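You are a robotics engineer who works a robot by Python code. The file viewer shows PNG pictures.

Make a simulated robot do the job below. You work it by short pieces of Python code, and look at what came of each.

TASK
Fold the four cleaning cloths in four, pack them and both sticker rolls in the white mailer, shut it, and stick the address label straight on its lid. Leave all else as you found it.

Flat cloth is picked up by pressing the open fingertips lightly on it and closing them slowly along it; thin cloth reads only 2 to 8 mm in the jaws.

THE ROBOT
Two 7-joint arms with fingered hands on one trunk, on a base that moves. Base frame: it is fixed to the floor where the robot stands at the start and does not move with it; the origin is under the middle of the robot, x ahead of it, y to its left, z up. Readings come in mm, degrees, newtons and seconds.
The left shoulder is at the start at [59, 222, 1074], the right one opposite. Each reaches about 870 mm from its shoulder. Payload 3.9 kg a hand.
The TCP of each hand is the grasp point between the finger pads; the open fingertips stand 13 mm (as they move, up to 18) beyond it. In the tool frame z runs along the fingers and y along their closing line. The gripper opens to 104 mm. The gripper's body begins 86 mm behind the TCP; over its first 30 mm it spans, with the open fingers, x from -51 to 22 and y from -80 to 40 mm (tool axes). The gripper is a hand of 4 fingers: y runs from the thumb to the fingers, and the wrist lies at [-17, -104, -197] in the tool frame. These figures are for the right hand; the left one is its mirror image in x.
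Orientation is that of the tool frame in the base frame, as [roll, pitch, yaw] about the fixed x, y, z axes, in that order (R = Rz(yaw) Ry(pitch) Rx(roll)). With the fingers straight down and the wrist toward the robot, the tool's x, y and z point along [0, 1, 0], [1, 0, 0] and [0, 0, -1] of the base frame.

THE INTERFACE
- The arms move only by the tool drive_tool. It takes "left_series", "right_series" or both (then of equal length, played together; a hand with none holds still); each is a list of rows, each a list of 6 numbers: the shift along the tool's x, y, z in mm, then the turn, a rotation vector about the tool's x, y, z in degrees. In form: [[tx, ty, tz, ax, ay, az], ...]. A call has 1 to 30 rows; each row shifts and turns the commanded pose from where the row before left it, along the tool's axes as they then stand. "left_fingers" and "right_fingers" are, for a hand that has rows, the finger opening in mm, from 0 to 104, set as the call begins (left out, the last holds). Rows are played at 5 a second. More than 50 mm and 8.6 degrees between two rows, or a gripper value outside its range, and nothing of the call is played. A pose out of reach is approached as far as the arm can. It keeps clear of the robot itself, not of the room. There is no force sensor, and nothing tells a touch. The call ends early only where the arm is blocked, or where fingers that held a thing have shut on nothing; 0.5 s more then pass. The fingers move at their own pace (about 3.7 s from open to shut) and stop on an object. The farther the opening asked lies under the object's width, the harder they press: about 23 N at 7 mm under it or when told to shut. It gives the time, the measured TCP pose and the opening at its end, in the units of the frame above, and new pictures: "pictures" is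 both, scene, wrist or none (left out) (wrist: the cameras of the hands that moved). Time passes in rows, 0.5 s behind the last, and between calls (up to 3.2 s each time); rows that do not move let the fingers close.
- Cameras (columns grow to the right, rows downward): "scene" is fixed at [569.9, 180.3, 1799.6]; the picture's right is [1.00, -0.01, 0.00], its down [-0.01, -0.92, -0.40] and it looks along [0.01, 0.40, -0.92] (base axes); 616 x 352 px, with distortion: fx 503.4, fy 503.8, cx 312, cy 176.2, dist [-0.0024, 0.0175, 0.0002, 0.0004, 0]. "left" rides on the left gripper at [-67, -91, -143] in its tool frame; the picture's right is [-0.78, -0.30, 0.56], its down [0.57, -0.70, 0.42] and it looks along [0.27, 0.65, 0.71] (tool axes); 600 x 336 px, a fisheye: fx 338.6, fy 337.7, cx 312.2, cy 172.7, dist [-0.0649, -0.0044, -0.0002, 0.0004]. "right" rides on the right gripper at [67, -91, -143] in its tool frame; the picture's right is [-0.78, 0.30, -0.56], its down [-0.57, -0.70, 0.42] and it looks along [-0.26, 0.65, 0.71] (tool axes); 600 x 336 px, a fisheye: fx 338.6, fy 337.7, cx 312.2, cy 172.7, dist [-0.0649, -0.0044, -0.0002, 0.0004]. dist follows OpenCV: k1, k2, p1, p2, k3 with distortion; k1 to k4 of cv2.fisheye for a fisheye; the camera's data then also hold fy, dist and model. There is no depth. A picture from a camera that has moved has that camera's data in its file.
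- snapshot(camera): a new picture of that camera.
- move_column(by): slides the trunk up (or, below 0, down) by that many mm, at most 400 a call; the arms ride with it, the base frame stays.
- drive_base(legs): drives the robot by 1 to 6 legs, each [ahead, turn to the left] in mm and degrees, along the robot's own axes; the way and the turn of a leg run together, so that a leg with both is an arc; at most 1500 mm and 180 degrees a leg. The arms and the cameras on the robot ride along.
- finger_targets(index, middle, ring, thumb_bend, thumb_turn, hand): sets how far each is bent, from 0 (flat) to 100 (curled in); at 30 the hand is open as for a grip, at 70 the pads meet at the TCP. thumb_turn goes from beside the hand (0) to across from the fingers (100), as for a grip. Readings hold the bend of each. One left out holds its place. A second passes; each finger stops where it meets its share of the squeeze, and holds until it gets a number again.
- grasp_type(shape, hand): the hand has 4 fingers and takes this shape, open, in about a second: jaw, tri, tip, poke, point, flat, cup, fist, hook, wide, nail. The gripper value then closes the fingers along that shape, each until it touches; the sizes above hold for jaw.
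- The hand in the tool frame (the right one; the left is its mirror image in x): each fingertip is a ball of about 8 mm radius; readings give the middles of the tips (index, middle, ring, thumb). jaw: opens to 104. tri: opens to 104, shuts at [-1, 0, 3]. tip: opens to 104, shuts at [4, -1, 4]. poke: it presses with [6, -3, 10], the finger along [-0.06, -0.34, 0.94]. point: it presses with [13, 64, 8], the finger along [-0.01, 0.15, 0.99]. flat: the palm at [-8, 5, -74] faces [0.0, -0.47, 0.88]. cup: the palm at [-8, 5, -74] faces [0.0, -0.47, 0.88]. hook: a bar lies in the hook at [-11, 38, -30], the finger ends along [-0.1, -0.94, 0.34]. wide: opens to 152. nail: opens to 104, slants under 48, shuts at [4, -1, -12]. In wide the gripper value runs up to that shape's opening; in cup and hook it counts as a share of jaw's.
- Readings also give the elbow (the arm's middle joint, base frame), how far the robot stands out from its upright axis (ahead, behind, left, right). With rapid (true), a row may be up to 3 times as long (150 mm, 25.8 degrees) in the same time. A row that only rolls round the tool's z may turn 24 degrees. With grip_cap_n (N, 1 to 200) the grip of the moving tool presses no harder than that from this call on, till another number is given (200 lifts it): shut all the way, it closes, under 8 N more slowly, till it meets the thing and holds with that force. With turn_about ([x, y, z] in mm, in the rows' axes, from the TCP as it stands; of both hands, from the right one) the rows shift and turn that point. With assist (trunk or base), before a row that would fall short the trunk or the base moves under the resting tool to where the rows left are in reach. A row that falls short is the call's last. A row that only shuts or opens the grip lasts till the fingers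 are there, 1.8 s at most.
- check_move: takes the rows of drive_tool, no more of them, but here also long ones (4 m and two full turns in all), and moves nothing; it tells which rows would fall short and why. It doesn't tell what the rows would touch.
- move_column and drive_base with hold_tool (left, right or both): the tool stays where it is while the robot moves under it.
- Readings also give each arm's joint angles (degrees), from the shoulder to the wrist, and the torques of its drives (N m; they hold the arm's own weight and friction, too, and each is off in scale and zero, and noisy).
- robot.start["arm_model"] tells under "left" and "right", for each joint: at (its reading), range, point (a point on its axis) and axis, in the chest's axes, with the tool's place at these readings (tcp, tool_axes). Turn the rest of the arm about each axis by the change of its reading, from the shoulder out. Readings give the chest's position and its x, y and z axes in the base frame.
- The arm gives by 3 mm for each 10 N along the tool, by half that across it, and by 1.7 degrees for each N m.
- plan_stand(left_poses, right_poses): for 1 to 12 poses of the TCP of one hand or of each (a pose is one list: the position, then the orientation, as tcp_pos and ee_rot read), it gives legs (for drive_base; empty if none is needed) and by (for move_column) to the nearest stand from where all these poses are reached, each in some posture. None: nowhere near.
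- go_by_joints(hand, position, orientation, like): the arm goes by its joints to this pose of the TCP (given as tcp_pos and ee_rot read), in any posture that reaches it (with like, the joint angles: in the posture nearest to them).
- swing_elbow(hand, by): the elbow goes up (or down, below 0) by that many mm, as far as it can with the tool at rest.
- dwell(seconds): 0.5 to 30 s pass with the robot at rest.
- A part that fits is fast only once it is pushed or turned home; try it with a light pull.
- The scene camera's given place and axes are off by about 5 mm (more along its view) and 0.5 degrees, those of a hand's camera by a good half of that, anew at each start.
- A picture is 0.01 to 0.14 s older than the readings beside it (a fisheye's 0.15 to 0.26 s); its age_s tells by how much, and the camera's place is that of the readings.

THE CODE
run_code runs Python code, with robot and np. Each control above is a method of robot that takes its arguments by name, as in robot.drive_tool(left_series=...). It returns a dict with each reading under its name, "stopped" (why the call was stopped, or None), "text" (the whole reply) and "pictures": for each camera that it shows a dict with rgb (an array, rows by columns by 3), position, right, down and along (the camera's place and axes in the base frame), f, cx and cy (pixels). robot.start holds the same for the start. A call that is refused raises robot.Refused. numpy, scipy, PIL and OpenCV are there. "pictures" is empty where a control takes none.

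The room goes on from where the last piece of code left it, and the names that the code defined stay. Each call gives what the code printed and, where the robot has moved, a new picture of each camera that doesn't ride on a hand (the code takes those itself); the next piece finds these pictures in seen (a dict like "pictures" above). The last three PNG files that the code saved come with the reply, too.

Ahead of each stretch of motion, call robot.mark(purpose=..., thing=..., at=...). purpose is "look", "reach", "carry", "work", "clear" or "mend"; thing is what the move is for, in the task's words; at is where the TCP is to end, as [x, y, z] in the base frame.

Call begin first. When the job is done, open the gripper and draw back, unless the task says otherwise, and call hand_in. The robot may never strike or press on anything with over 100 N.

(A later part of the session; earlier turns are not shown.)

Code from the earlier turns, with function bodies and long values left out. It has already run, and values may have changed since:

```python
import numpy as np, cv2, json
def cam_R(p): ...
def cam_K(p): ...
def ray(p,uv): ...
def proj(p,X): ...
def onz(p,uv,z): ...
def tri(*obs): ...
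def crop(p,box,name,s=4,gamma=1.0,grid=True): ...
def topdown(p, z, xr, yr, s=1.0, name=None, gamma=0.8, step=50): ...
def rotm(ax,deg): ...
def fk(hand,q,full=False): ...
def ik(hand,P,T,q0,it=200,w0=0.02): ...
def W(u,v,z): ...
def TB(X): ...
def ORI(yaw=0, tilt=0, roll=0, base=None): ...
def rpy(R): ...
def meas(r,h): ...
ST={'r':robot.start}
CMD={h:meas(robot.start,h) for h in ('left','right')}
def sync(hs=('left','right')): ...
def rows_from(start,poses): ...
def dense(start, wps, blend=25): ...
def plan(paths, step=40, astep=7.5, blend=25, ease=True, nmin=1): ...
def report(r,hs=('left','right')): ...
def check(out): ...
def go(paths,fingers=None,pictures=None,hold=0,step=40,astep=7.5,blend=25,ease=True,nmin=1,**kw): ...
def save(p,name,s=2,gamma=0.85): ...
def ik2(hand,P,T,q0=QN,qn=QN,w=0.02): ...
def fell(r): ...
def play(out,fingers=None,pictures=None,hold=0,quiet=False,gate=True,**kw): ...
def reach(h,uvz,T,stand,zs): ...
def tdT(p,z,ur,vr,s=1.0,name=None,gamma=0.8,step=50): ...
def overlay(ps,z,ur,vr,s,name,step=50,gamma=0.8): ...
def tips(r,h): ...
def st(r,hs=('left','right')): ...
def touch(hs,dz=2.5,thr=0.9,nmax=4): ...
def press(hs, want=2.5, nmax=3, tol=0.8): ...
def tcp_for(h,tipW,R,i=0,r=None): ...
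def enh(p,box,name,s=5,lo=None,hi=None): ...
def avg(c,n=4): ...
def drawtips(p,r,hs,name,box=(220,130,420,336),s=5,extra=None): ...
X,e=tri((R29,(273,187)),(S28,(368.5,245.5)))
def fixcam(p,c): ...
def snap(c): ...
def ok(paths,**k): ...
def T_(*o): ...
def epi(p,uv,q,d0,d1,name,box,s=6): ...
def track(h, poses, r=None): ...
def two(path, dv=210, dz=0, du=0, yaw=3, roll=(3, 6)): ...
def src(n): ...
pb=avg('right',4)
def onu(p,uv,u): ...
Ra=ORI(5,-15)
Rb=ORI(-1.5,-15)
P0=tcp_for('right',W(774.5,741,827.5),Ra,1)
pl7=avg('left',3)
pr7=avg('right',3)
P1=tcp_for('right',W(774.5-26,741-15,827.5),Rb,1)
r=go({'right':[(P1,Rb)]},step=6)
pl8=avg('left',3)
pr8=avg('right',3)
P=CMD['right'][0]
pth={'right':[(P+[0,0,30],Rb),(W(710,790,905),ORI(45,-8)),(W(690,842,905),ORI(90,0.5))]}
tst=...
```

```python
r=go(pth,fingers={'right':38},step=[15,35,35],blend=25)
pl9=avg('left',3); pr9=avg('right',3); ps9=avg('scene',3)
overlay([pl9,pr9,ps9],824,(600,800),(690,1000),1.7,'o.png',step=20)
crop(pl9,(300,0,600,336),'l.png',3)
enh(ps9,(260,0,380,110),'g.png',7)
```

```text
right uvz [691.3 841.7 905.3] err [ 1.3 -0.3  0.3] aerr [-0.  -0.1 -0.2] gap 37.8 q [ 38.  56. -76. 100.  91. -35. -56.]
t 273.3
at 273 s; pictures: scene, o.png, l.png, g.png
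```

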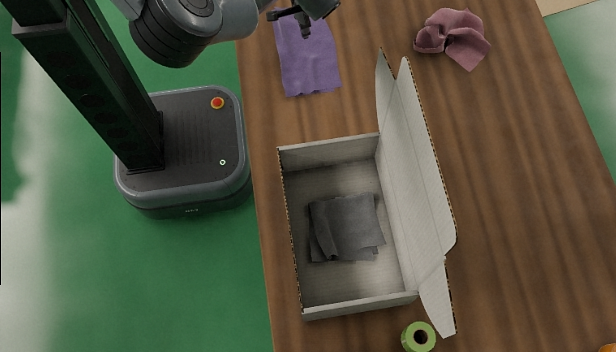

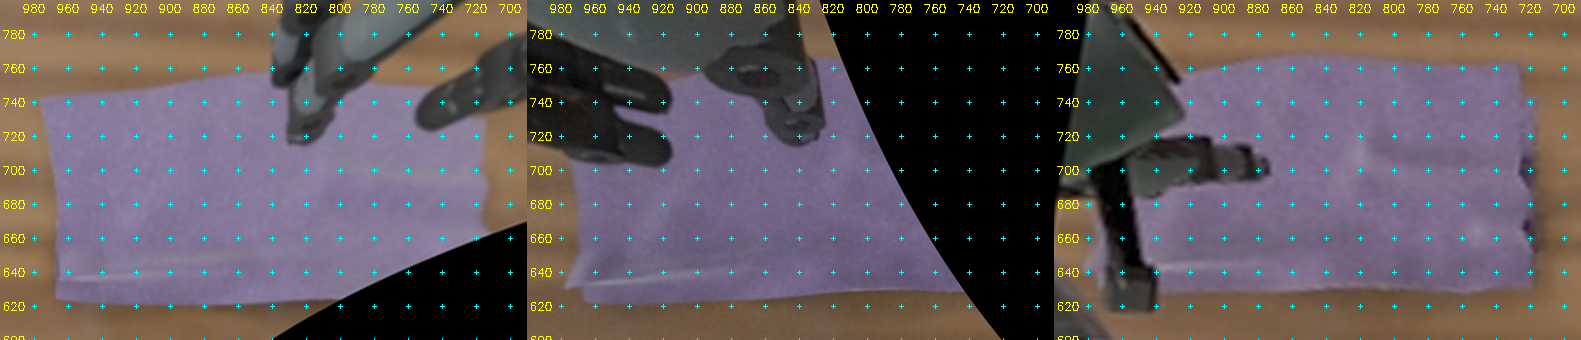

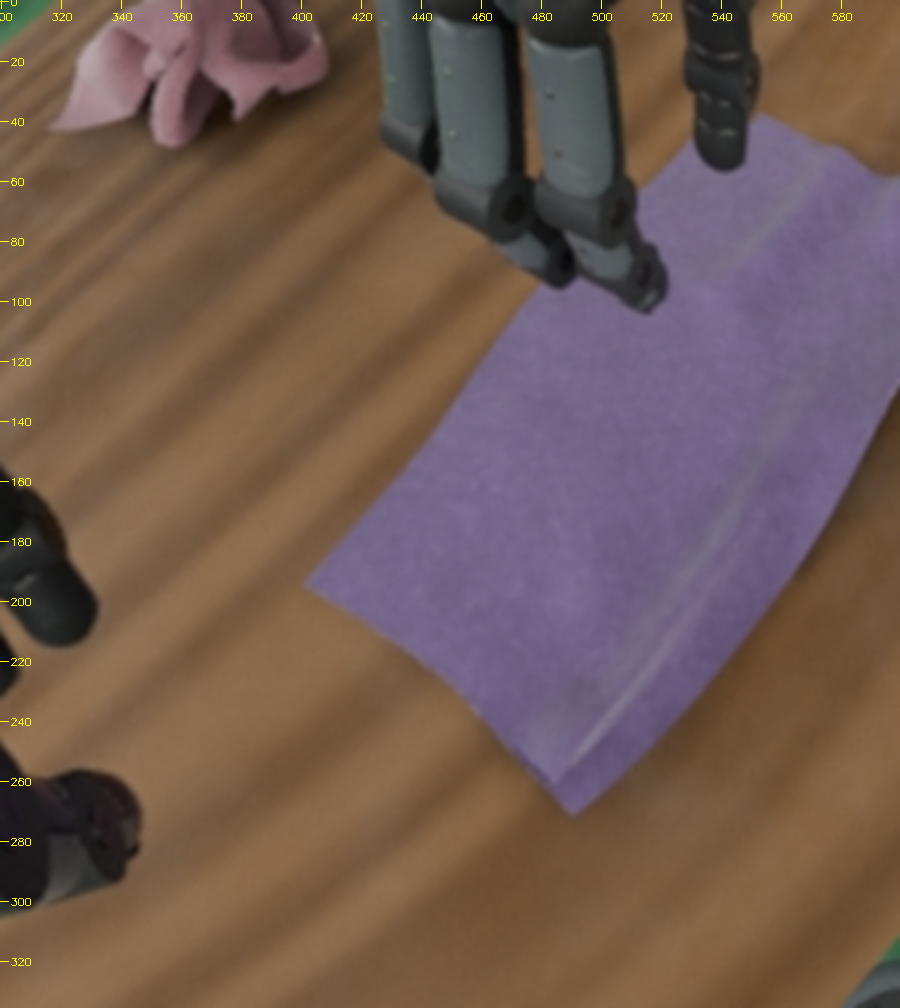

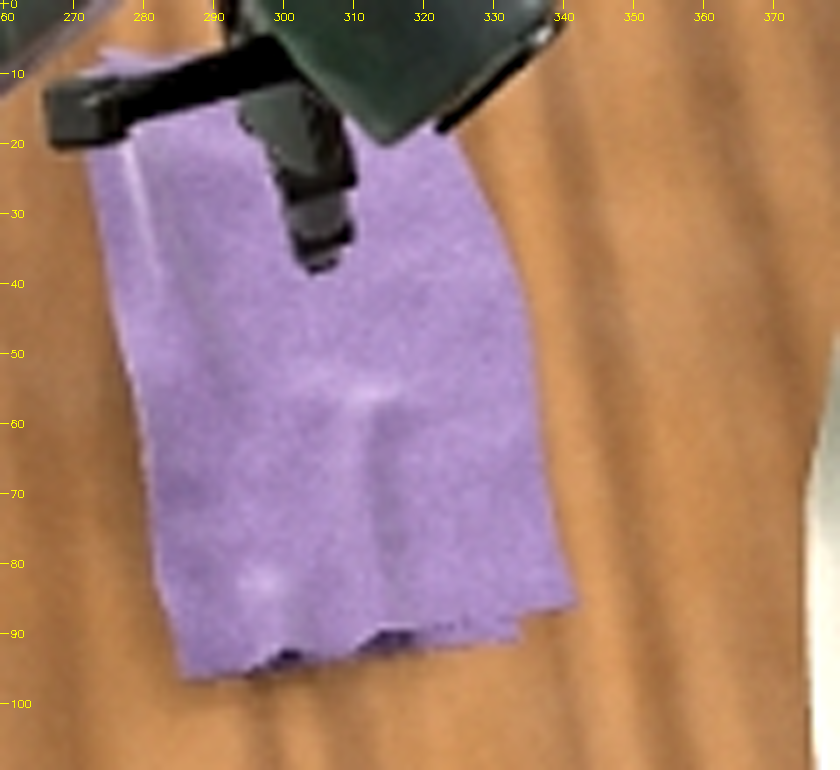

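```python
ps=avg('scene',6)
overlay([ps],828,(600,810),(290,480),4,'o.png',step=20)
enh(ps,(340,215,400,275),'g.png',14)
```

```text
at 273 s; pictures: o.png, g.png
```

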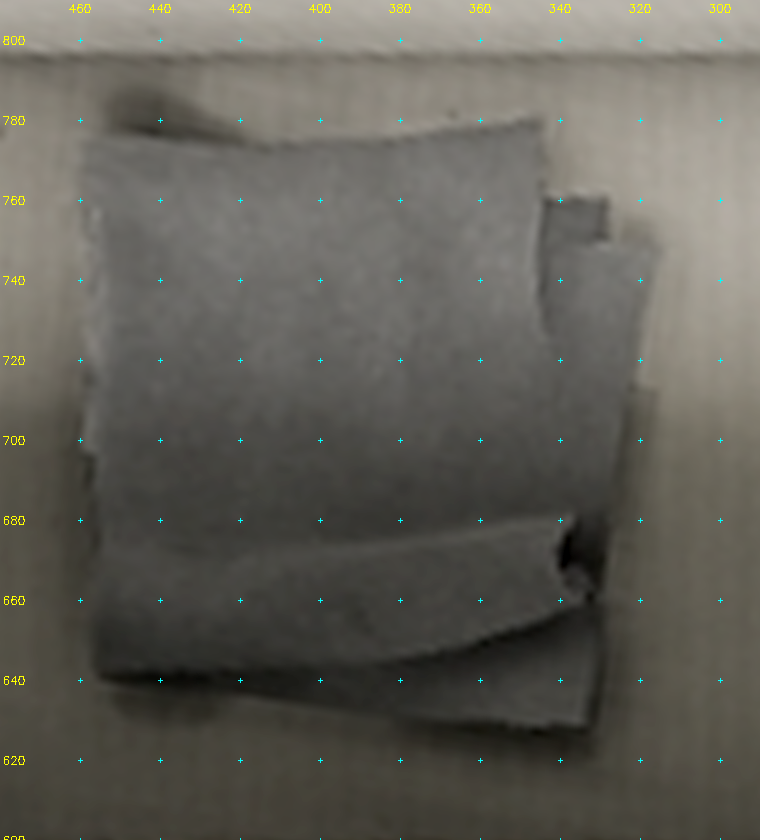

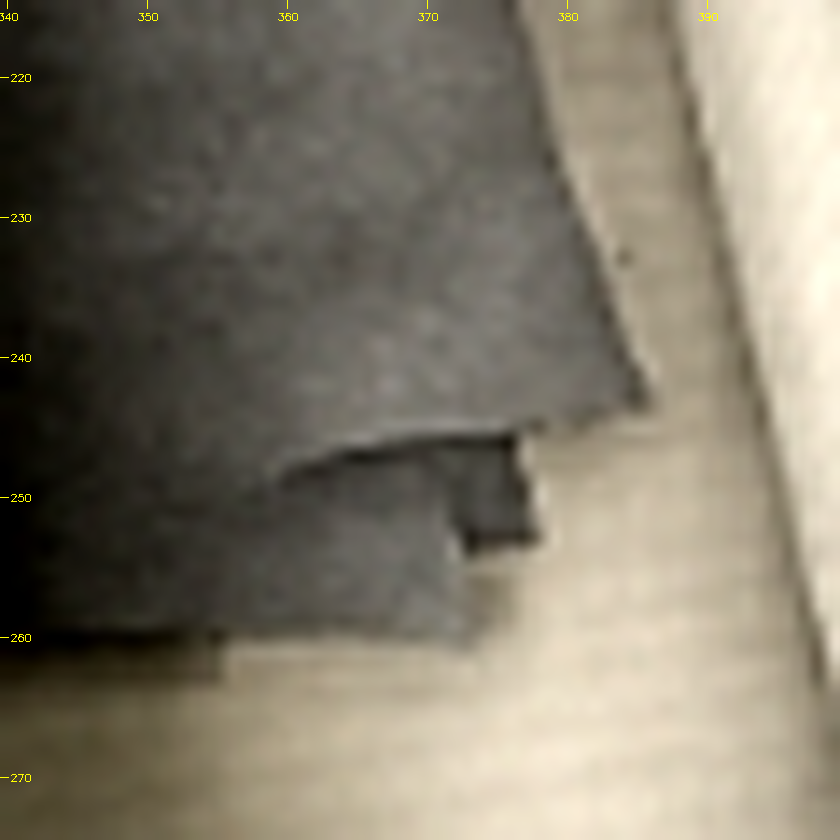

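```python
robot.mark(purpose='mend',thing='grey cleaning cloth',at=W(705,332,840).tolist())
r=robot.grasp_type(shape='point',hand='right'); ST['r']=r
print(r['right_fingertips'], r['right_finger_gap'], r['right_bend'])
Rp=ORI(-5,-7)
Pp=tcp_for('right',W(770,345,836),Rp,0); print(TB(Pp))
print(TB(Pp+np.array(r['right_fingertips'])@Rp.T))
pth={'right':[(W(690,800,985),ORI(78,0)),(W(695,520,1000),ORI(25,-4)),(Pp+W(-8,10,140),ORI(0,-7)),(Pp+W(-4,0,45),Rp)]}
print(ok(pth,step=45,blend=45))
print(track('right',plan(pth,step=45,blend=45)['right'])[::3].round())
```

```text
[[12.7, 66.4, -2.3], [-11.2, -6.9, -54.4], [-29.7, -11.1, -56.8], [19.5, 32.6, -27.3]] 0.0 [27.0, 99.0, 97.0, 97.0, 85.0]
[703.  338.1 841.8]
[[770.  345.  836. ]
 [701.8 327.  896.6]
 [696.3 308.9 899.5]
 [740.2 354.4 864.9]]
ok
[[ 38.  60. -75. 104.  90. -34. -51.   0.   0.]
 [ 36.  78. -72. 118.  86. -28. -33.   0.   0.]
 [ 30.  91. -71. 117.  86. -18. -21.   0.   0.]
 [ 25.  97. -71. 111.  79. -11.  -0.   0.   0.]
 [ 24.  95. -68.  93. 109. -15. -18.   0.   0.]
 [ 22.  77. -64.  64. 115. -19. -25.   0.   0.]]
at 275 s; pictures: scene
```

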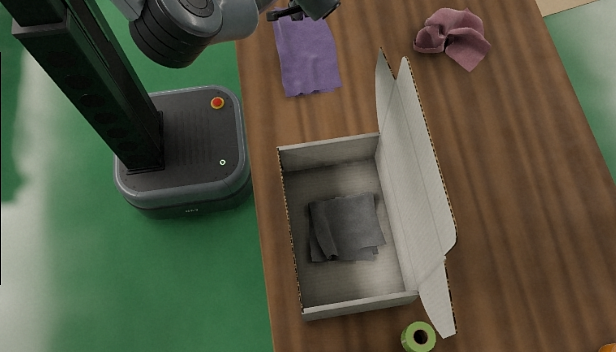

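```python
Rp=ORI(0,-2)
Pp=tcp_for('right',W(770,345,836),Rp,0)
pth={'right':[(W(690,800,985),ORI(78,0)),(W(695,520,1000),ORI(25,-6)),(Pp+W(-10,10,140),ORI(3,-7)),(Pp+W(-5,0,28),Rp)]}
print(ok(pth,step=[45,45,45,32],blend=45))
r=go(pth,step=[45,45,45,32],blend=45)
print(tips(r,'right'))
pa=avg('right',4)
overlay([ps,pa],828,(700,810),(290,400),6,'o.png',step=10)
crop(pa,(0,0,600,336),'r.png',2)
```

```text
ok
right uvz [698.4 331.7 865.3] err [-0.2 -0.6  1.3] aerr [-0.1  0.1 -0. ] gap 96.0 q [ 17.  63. -45.  45. 125. -26. -55.]
t 279.1
[[761.6 344.8 863.4]
 [694.1 320.3 921.4]
 [690.9 300.9 927. ]
 [729.6 351.5 889.6]]
at 279 s; pictures: scene, o.png, r.png
```

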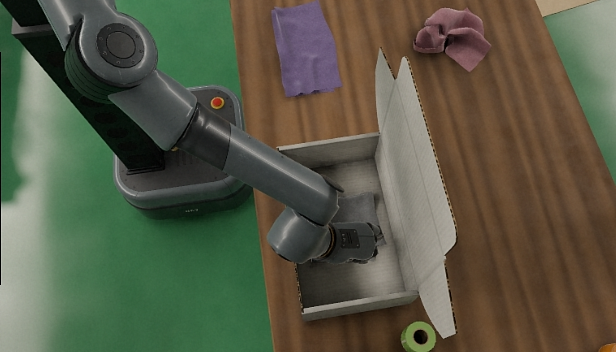

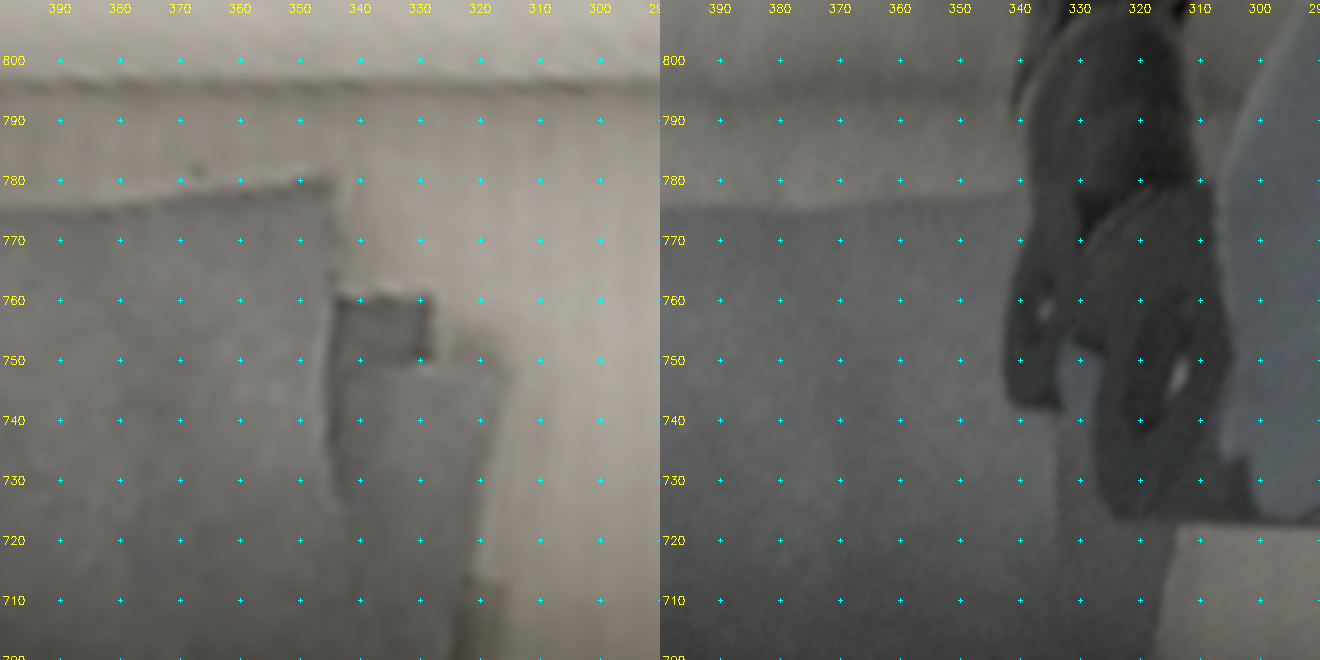

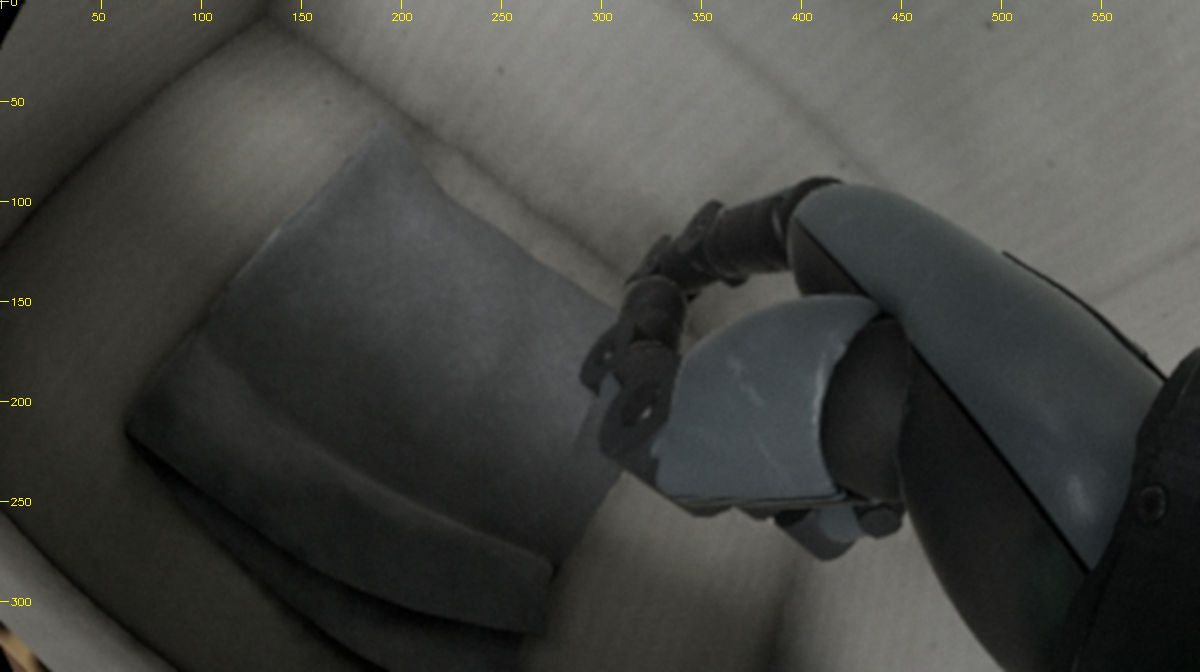

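```python
Pp=tcp_for('right',W(772,343,833.5),Rp,0)
r=go({'right':[(Pp+[0,0,10],Rp),(Pp,Rp)]},step=[14,7],blend=5)
st(r,['right']); print(tips(r,'right')[0])
e=(meas(r,'right')[0]-CMD['right'][0])[2]
if e<1.8: r=press(['right'],2.3,nmax=2); print(tips(r,'right')[0])
P=CMD['right'][0]
r=go({'right':[(P+W(-14,-18,0),Rp)]},step=6)
st(r,['right']); print(tips(r,'right')[0])
pb=avg('right',4); psb=avg('scene',4)
overlay([pa,pb,psb],828,(600,810),(290,480),2.6,'o.png',step=20)
```

```text
right hand would fall short: row 4 (row 4: the arm is stretched; short by 5.0 mm and 0.0 degrees; the last pose is in reach with the trunk moved by -100.0 mm; with assist the robot looks for a place from which the rows are in reach)
right fingertips at the last pose, as now bent (base frame): [[712.0, 453.0, 834.0], [649.0, 419.0, 892.0], [649.0, 400.0, 898.0], [680.0, 454.0, 861.0]]
Traceback (most recent call last):
  File "code109", line 2, in <module>
    r=go({'right':[(Pp+[0,0,10],Rp),(Pp,Rp)]},step=[14,7],blend=5)
  File "code5", line 81, in go
    return play(plan(paths,step,astep,blend,ease,nmin),fingers,pictures,hold,**kw)
  File "code8", line 18, in play
    print(tx); raise RuntimeError('not played: falls short')
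               ^^^^^^^^^^^^^^^^^^^^^^^^^^^^^^^^^^^^^^^^^^^^^
RuntimeError: not played: falls short
at 279 s; pictures: scene
```

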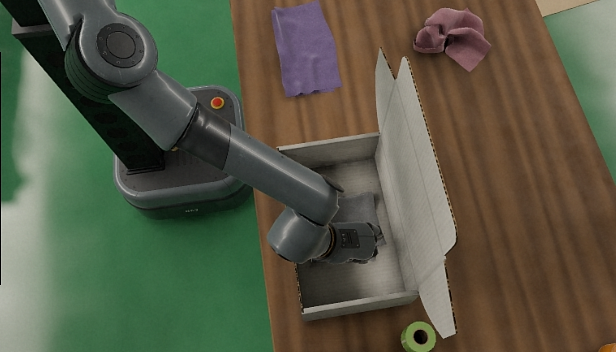

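```python
r=robot.move_column(by=-20); ST['r']=r; sync()
print(tips(r,'right')[0], r['chest position'])
print(ok({'right':[(Pp,Rp),(Pp+W(-14,-18,-2),Rp)]},step=7))
r=go({'right':[(Pp+[0,0,6],Rp),(Pp,Rp)]},step=[10,6],blend=3)
st(r,['right']); print(tips(r,'right')[0])
e=(meas(r,'right')[0]-CMD['right'][0])[2]
if e<1.8: r=press(['right'],2.3,nmax=2); print(tips(r,'right')[0])
P=CMD['right'][0]
r=go({'right':[(P+W(-14,-18,0),Rp)]},step=6)
st(r,['right']); print(tips(r,'right')[0])
pb=avg('right',4); psb=avg('scene',4)
overlay([pa,pb,psb],828,(600,810),(290,480),2.6,'o.png',step=20)
```

```text
[762.3 345.3 842.3] [110.4, 996.0, 1409.0]
ok
right uvz [707.7 330.  835.9] err [-1.2  0.1  0.6] aerr [-0.1  0.  -0.1] gap 96.0 q [ 22.  58. -44.  34. 126. -30. -61.]
t 280.9
right err [-1.2  0.1  0.6] tipz [834.1 892.  897.6 860.3] gap 96.0 tq [8.78, 15.14, 4.37, -0.38, -0.32, 0.21, -0.06] bend [30.0, 100.0, 100.0, 100.0, 87.0]
[770.9 343.  834.1]
touch z {'right': np.float64(833.4)}
right err [-0.7 -0.3  1.7] tipz [831.9 889.5 895.  858. ] gap 0.0 tq [7.59, 14.03, 3.48, 0.11, -0.25, 0.17, -0.07] bend [29.0, 100.0, 100.0, 100.0, 87.0]
[771.3 342.5 831.9]
right uvz [693.2 313.3 833.5] err [-1.6  1.4  1.8] aerr [ 0.1 -0.5 -0. ] gap 0.0 q [ 22.  47.  -0.  20.  89. -42. -69.]
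t 283.7
right err [-1.6  1.4  1.8] tipz [832.4 889.5 895.  858.2] gap 0.0 tq [7.44, 15.36, 2.1, 3.78, -0.27, 0.35, -0.06] bend [29.0, 100.0, 100.0, 100.0, 87.0]
[757.6 326.7 832.4]
at 284 s; pictures: scene, o.png
```

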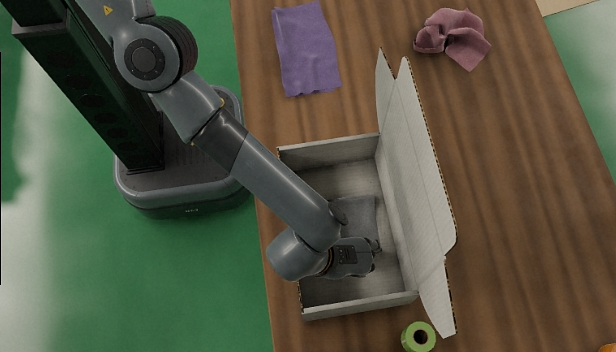

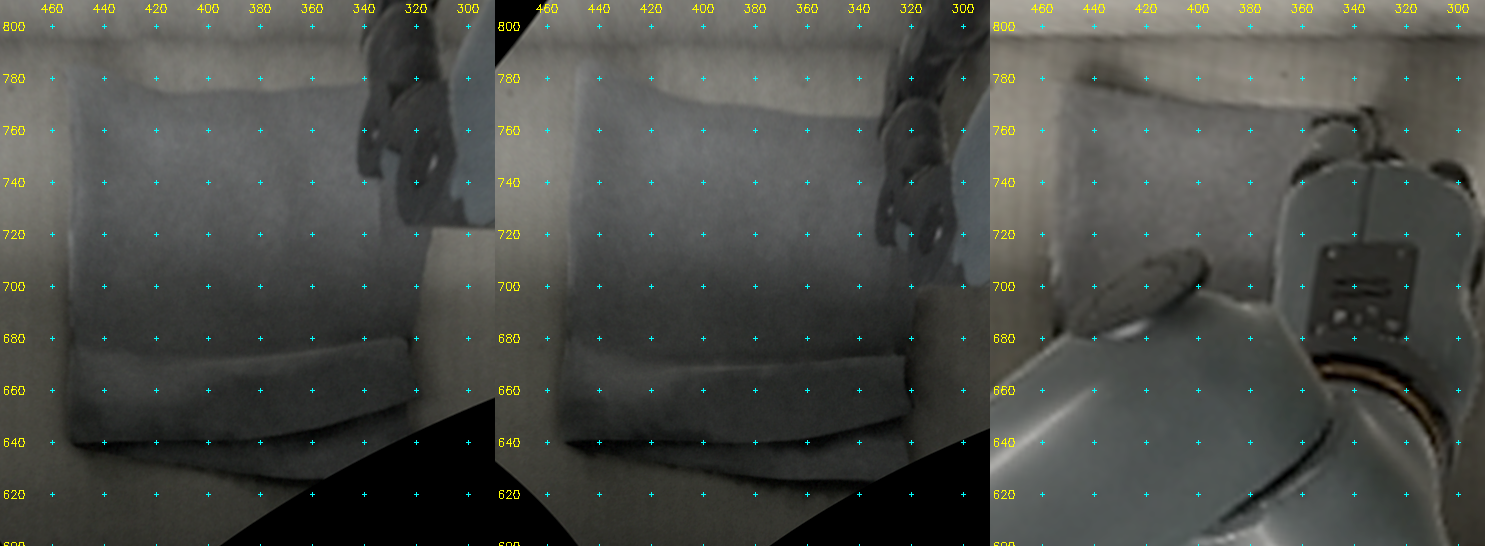

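```python
robot.mark(purpose='reach',thing='lilac cleaning cloth',at=W(688,840,836).tolist())
P=CMD['right'][0]
R92=ORI(92.5,0.5)
pth={'right':[(P+W(-3,3,35),Rp),(W(690,370,985),ORI(5,-7)),(W(692,560,1000),ORI(35,-6)),(W(688,780,960),ORI(80,-2)),(W(686,840,885),R92)]}
stp=[18,40,48,45,32]
print(ok(pth,step=stp,blend=45))
tst={'right':pth['right']+[(W(686,840,834),R92),(W(692,842,970),ORI(90,0)),(W(692,680,1070),ORI(88,-15)),(W(696,480,1070),ORI(88,-28)),(W(696,328,1020),ORI(88,-30)),(W(696,308,960),ORI(88,-32)),(W(696,440,856),ORI(90,-25))]}
print(ok(tst))
r=go(pth,step=stp,blend=45)
r=robot.grasp_type(shape='jaw',hand='right'); ST['r']=r
print(r['right_finger_gap'])
ps=avg('scene',6); pl9=avg('left',3); pr9=avg('right',3)
overlay([ps],828,(600,810),(290,480),3,'g.png',step=20)
overlay([pl9,pr9,ps],824,(600,800),(690,1000),1.7,'o.png',step=20)
```

```text
ok
ok
right uvz [686.5 840.4 886.5] err [0.5 0.4 1.5] aerr [-0.1 -0.2 -0.3] gap 0.0 q [ 14.  42. -43.  99.  73. -59. -63.]
t 288.4
95.7
at 289 s; pictures: scene, g.png, o.png
```

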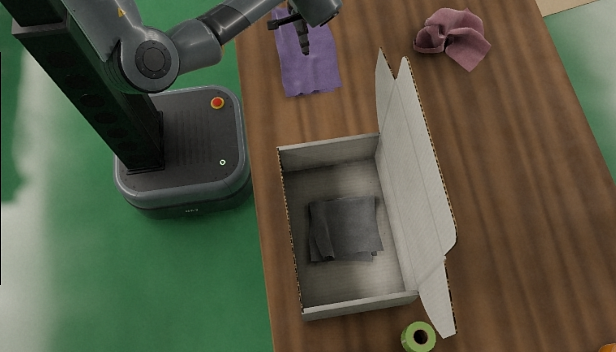

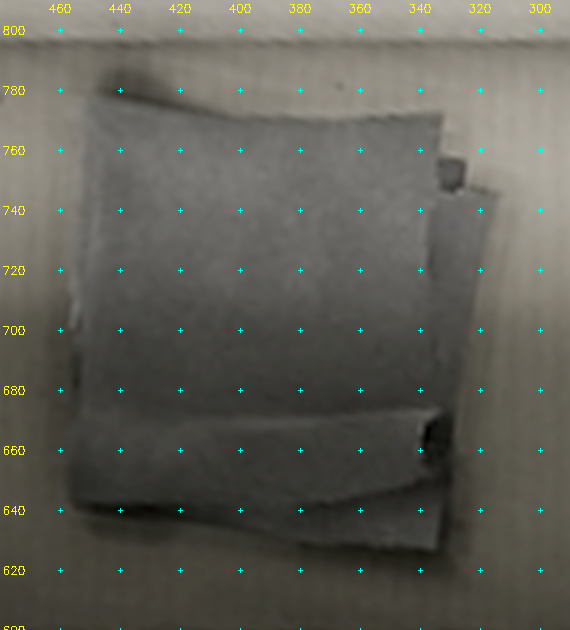

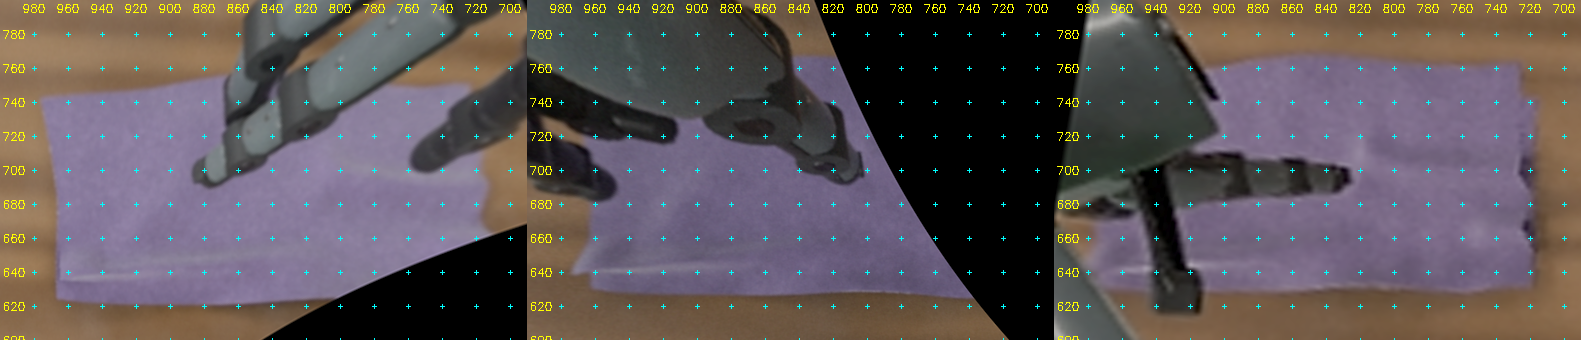

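```python
r=go({'right':[(W(688,836,848),R92)]},fingers={'right':38},nmin=10)
r=go({'right':[(W(688,836,832.5),R92)]},step=8)
st(r,['right'])
r=press(['right'],3.5)
print(tips(r,'right'))
robot.mark(purpose='work',thing='lilac cleaning cloth',at=W(688,836,836).tolist())
r=play({'right':[]},fingers={'right':0},hold=8)
st(r,['right'])
pl10=avg('left',3); pr10=avg('right',3); ps10=avg('scene',3)
overlay([pl10,pr10,ps10],824,(600,800),(690,1000),1.7,'o.png',step=20)
crop(pl10,(300,0,600,336),'l.png',3)
```

```text
right uvz [689.  836.1 848.4] err [1.  0.1 0.4] aerr [-0.1 -0.2 -0.4] gap 38.6 q [ 15.  38. -45.  91.  74. -57. -68.]
t 291.7
right uvz [688.3 836.9 834.8] err [0.3 0.9 2.3] aerr [-0.1 -0.2  0.1] gap 38.8 q [ 16.  37. -45.  87.  75. -56. -71.]
t 292.6
right err [0.3 0.9 2.3] tipz [830.8 831.5 834.9 831.3] gap 38.8 tq [8.06, 3.67, 4.74, 5.17, -0.2, 0.16, -0.05] bend [56.0, 56.0, 55.0, 55.0, 100.0]
touch z {'right': np.float64(834.6)}
right err [0.2 0.8 3.3] tipz [830.6 831.3 834.7 831.1] gap 38.9 tq [7.21, 3.61, 4.68, 4.23, -0.25, 0.3, -0.15] bend [56.0, 56.0, 55.0, 55.0, 100.0]
[[678.3 862.2 830.6]
 [698.1 864.8 831.3]
 [719.1 864.6 834.7]
 [689.1 809.5 831.1]]
right uvz [689.  837.5 835.4] err [1.  1.5 4.1] aerr [-0.1 -0.3  0.1] gap 0.0 q [ 16.  37. -45.  87.  74. -56. -71.]
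t 296.7
right err [1.  1.5 4.1] tipz [831.7 830.9 834.7 831. ] gap 0.0 tq [6.14, 4.03, 3.96, 3.7, -0.35, 0.08, -0.11] bend [70.0, 71.0, 72.0, 70.0, 100.0]
at 297 s; pictures: scene, o.png, l.png
```

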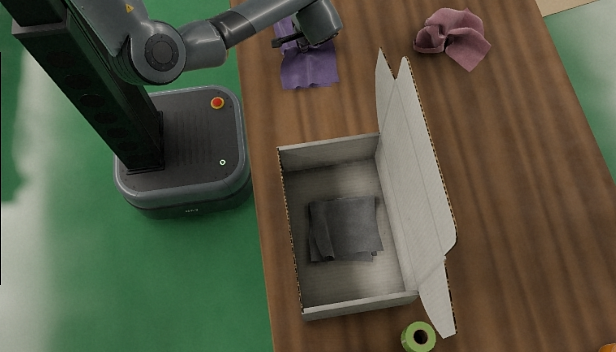

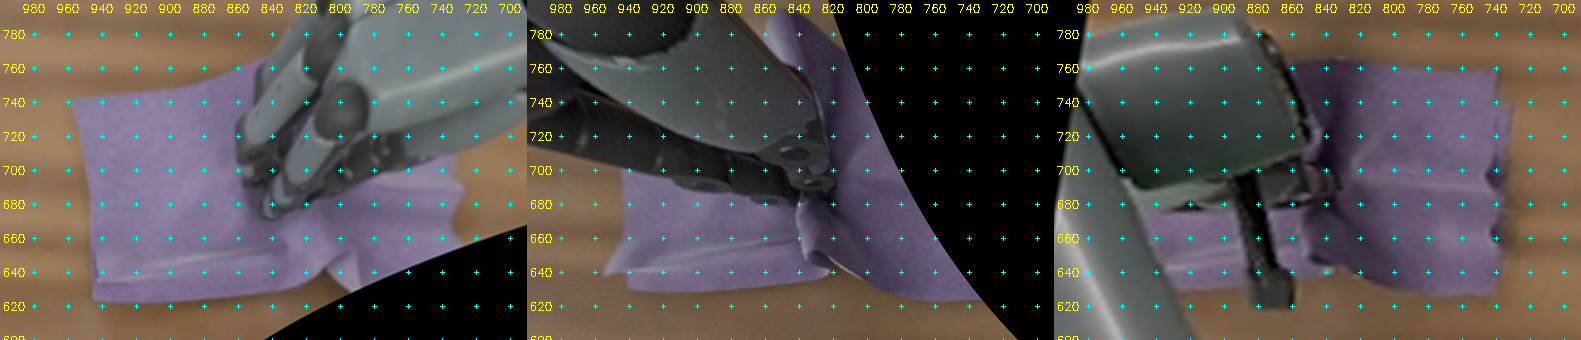

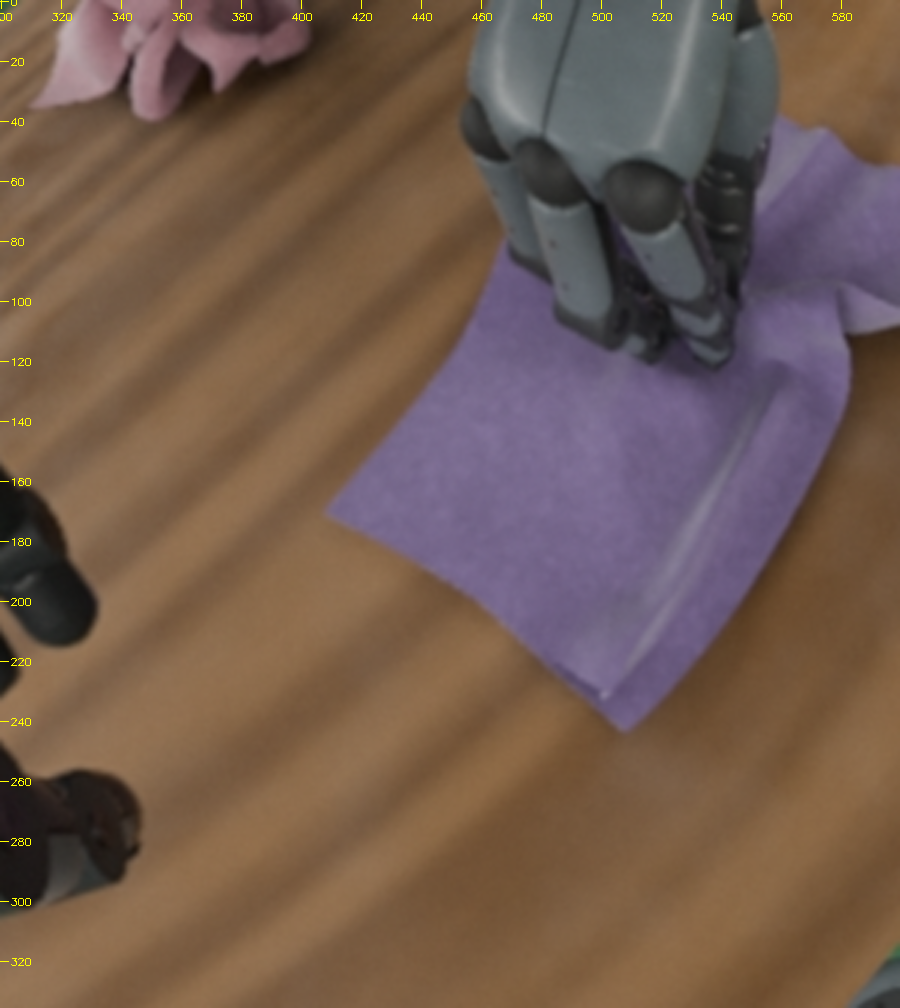

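```python
robot.mark(purpose='carry',thing='lilac cleaning cloth',at=W(696,440,858).tolist())
r=go({'right':[(W(688,836,875),R92),(W(690,820,985),ORI(91,-3))]},step=[16,26],blend=15)
pl11=avg('left',3); pr11=avg('right',3); ps11=avg('scene',3)
crop(pl11,(300,0,600,200),'l.png',4)
crop(pr11,(0,0,600,336),'r.png',2)
enh(ps11,(260,0,380,110),'g.png',7)
```

```text
right uvz [689.7 820.2 986.5] err [-0.3  0.2  1.5] aerr [ 0.1 -0.2 -0.1] gap 0.0 q [ 15.  51. -37. 115.  74. -68. -50.]
t 298.9
at 299 s; pictures: scene, l.png, r.png, g.png
```

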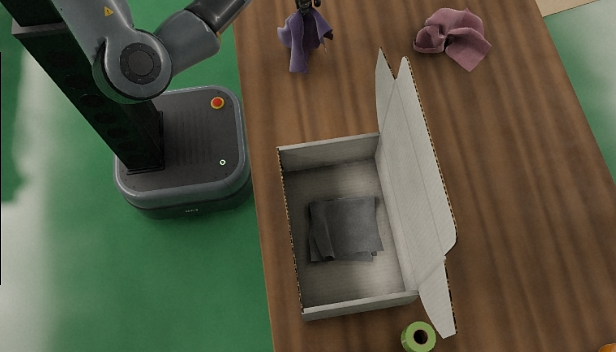

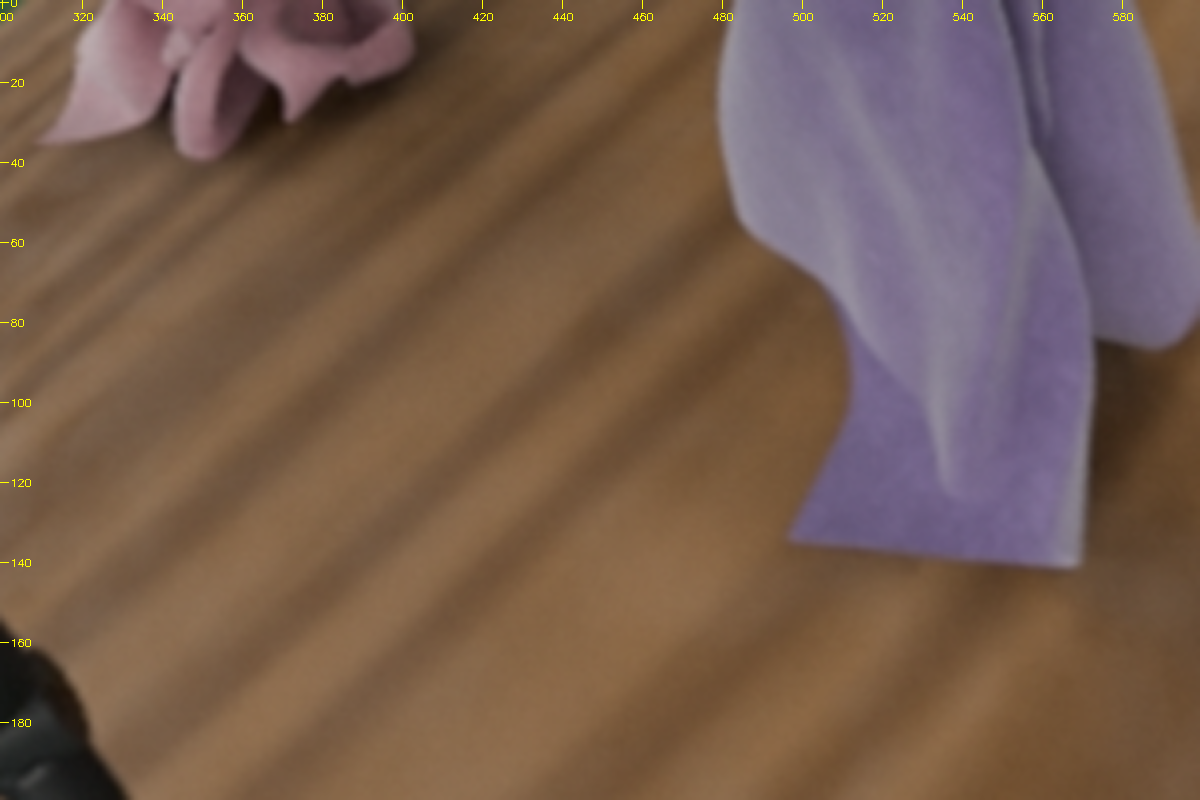

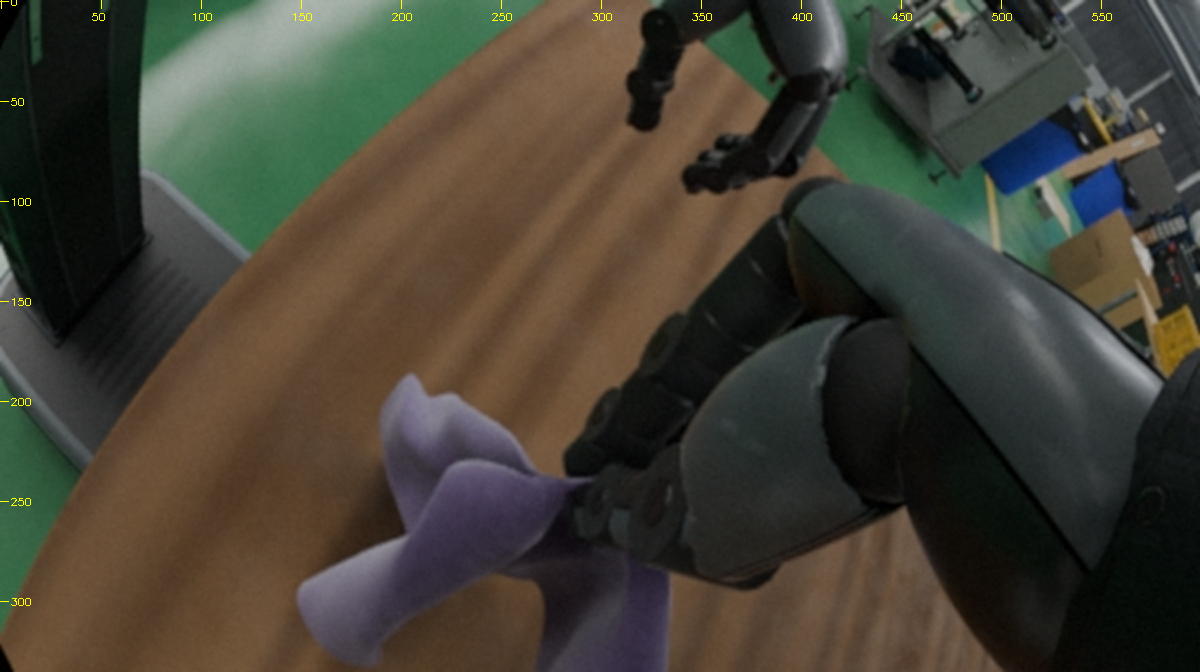

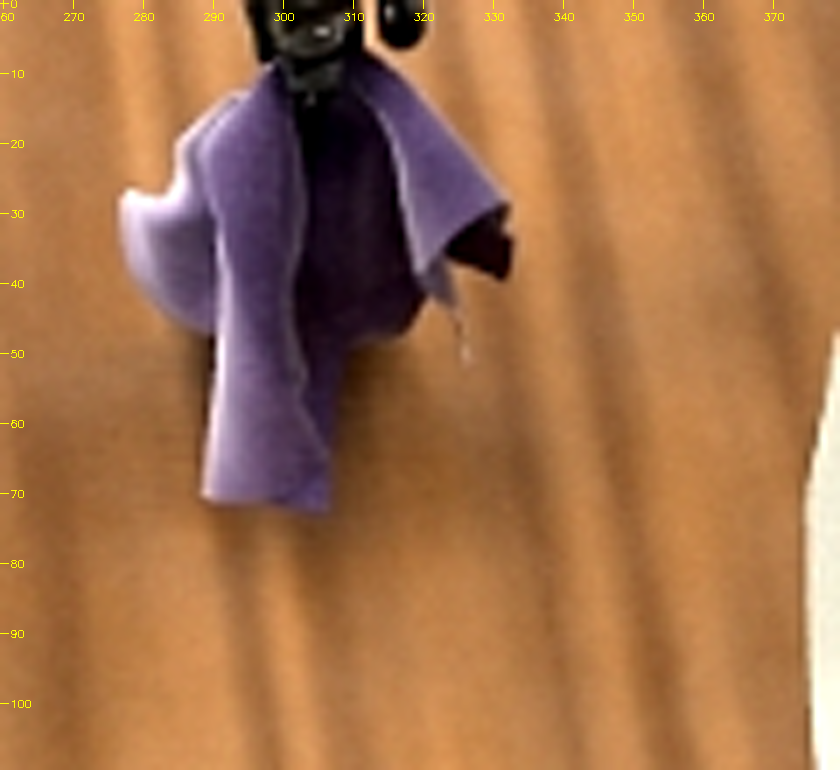

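```python
pl11=avg('left',5); pr11=avg('right',5); ps11=avg('scene',6)
enh(pl11,(450,0,600,170),'l.png',6)
enh(pr11,(130,170,380,336),'r.png',5)
enh(ps11,(265,0,345,85),'g.png',11)
for uv in [(496,135),(569,141),(590,86),(485,56),(537,123)]:
    print(uv, TB(onz(pl11,[uv],822)), TB(onz(pl11,[uv],860)))
T_((pr11,(150,300)),(ps11,(289,70)))
T_((pr11,(205,188)),(ps11,(277,27)))
T_((pr11,(205,188)),(pl11,(569,141)))
T_((pr11,(150,300)),(pl11,(592,86)))
```

```text
(496, 135) [[699.5 879.7 822. ]] [[676.9 896.3 860. ]]
(569, 141) [[638.4 842.8 822. ]] [[625.4 865.1 860. ]]
(590, 86) [[649.4 774.3 822. ]] [[634.7 807.3 860. ]]
(485, 56) [[772.9 804.1 822. ]] [[738.9 832.5 860. ]]
(537, 123) [[674.4 846.1 822. ]] [[655.8 867.9 860. ]]
[645.5 755.8 871.1] [[1.5, 0.9], [-0.5, 0.1]] dist to right 139 to left 282
[634.3 844.  912.1] [[0.2, 0.1], [-0.0, 0.0]] dist to right 96 to left 190
[630.6 866.8 861.2] [[-5.9, -1.9], [-6.4, -3.1]] dist to right 146 to left 182
[650.4 761.1 809.1] [[2.0, 0.6], [1.6, 0.6]] dist to right 191 to left 296
at 304 s; pictures: l.png, r.png, g.png
```

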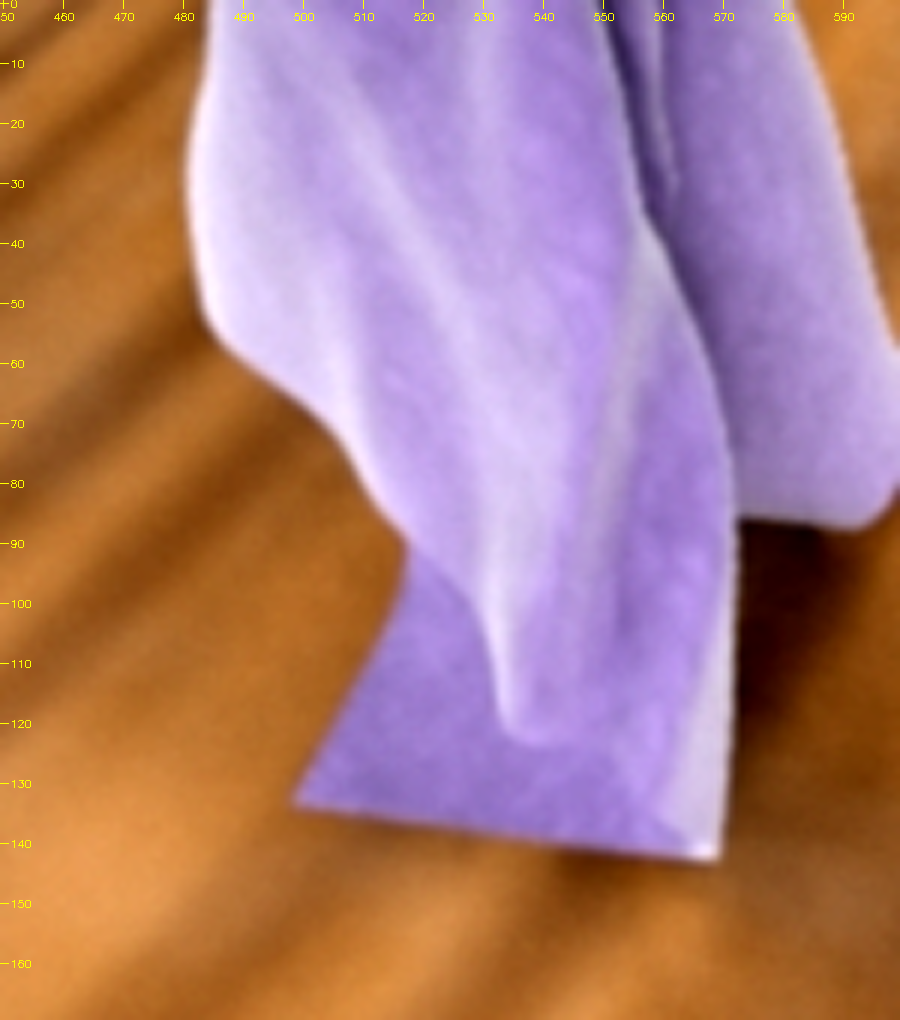

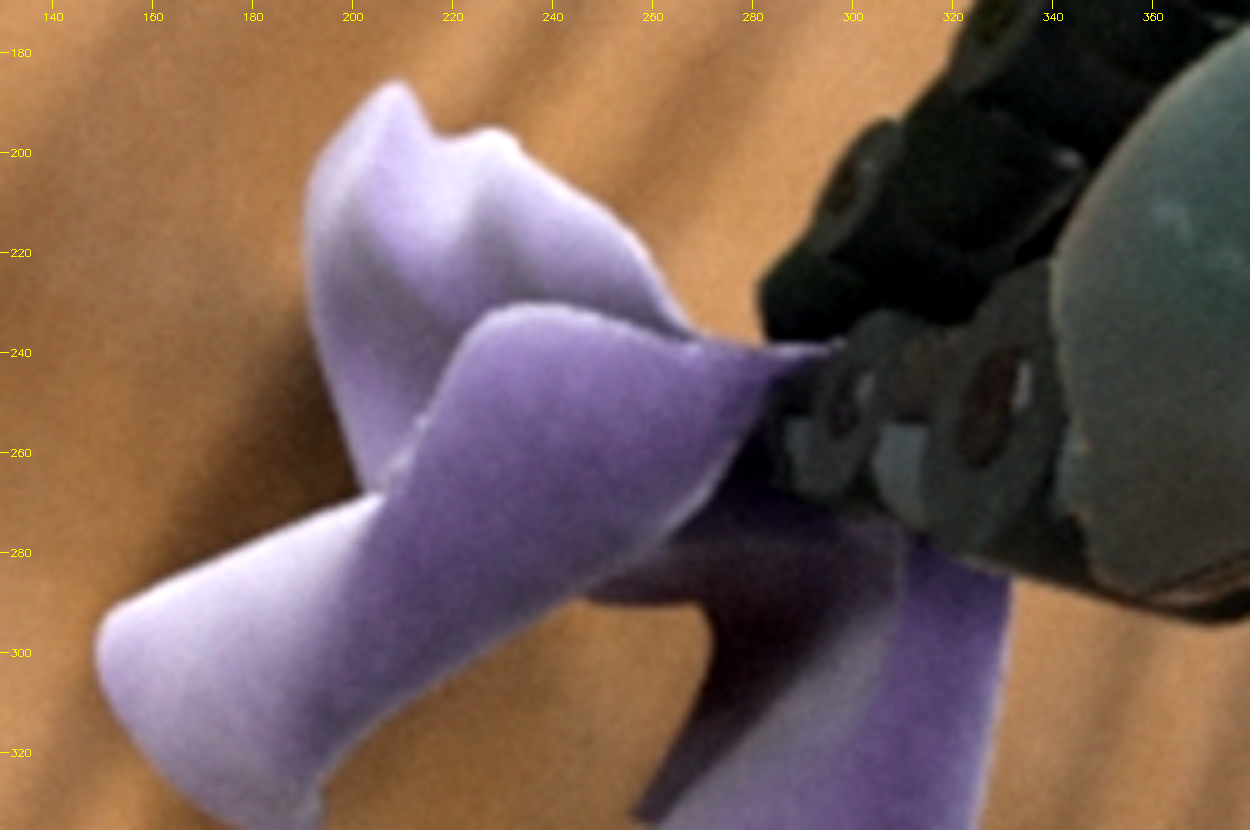

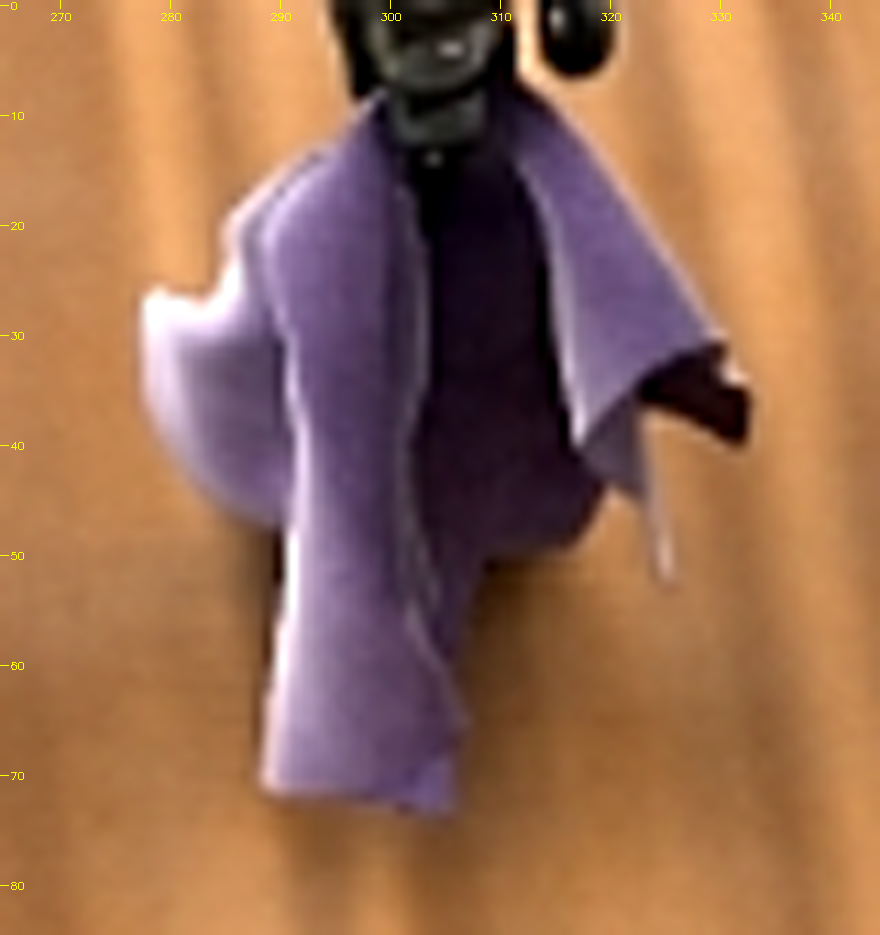

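```python
r=go({'right':[(W(692,700,1075),ORI(89,-14))]},step=30)
pl12=avg('left',5); pr12=avg('right',5); ps12=avg('scene',6)
crop(pl12,(300,0,600,200),'l.png',4)
enh(pr12,(100,130,380,336),'r.png',4)
enh(ps12,(265,0,375,110),'g.png',8)
```

```text
right uvz [ 691.7  699.8 1075.6] err [-0.3 -0.2  0.6] aerr [-0.  -0.1  0.1] gap 0.0 q [ 13.  68. -23. 122.  84. -78. -49.]
t 308.9
at 310 s; pictures: scene, l.png, r.png, g.png
```

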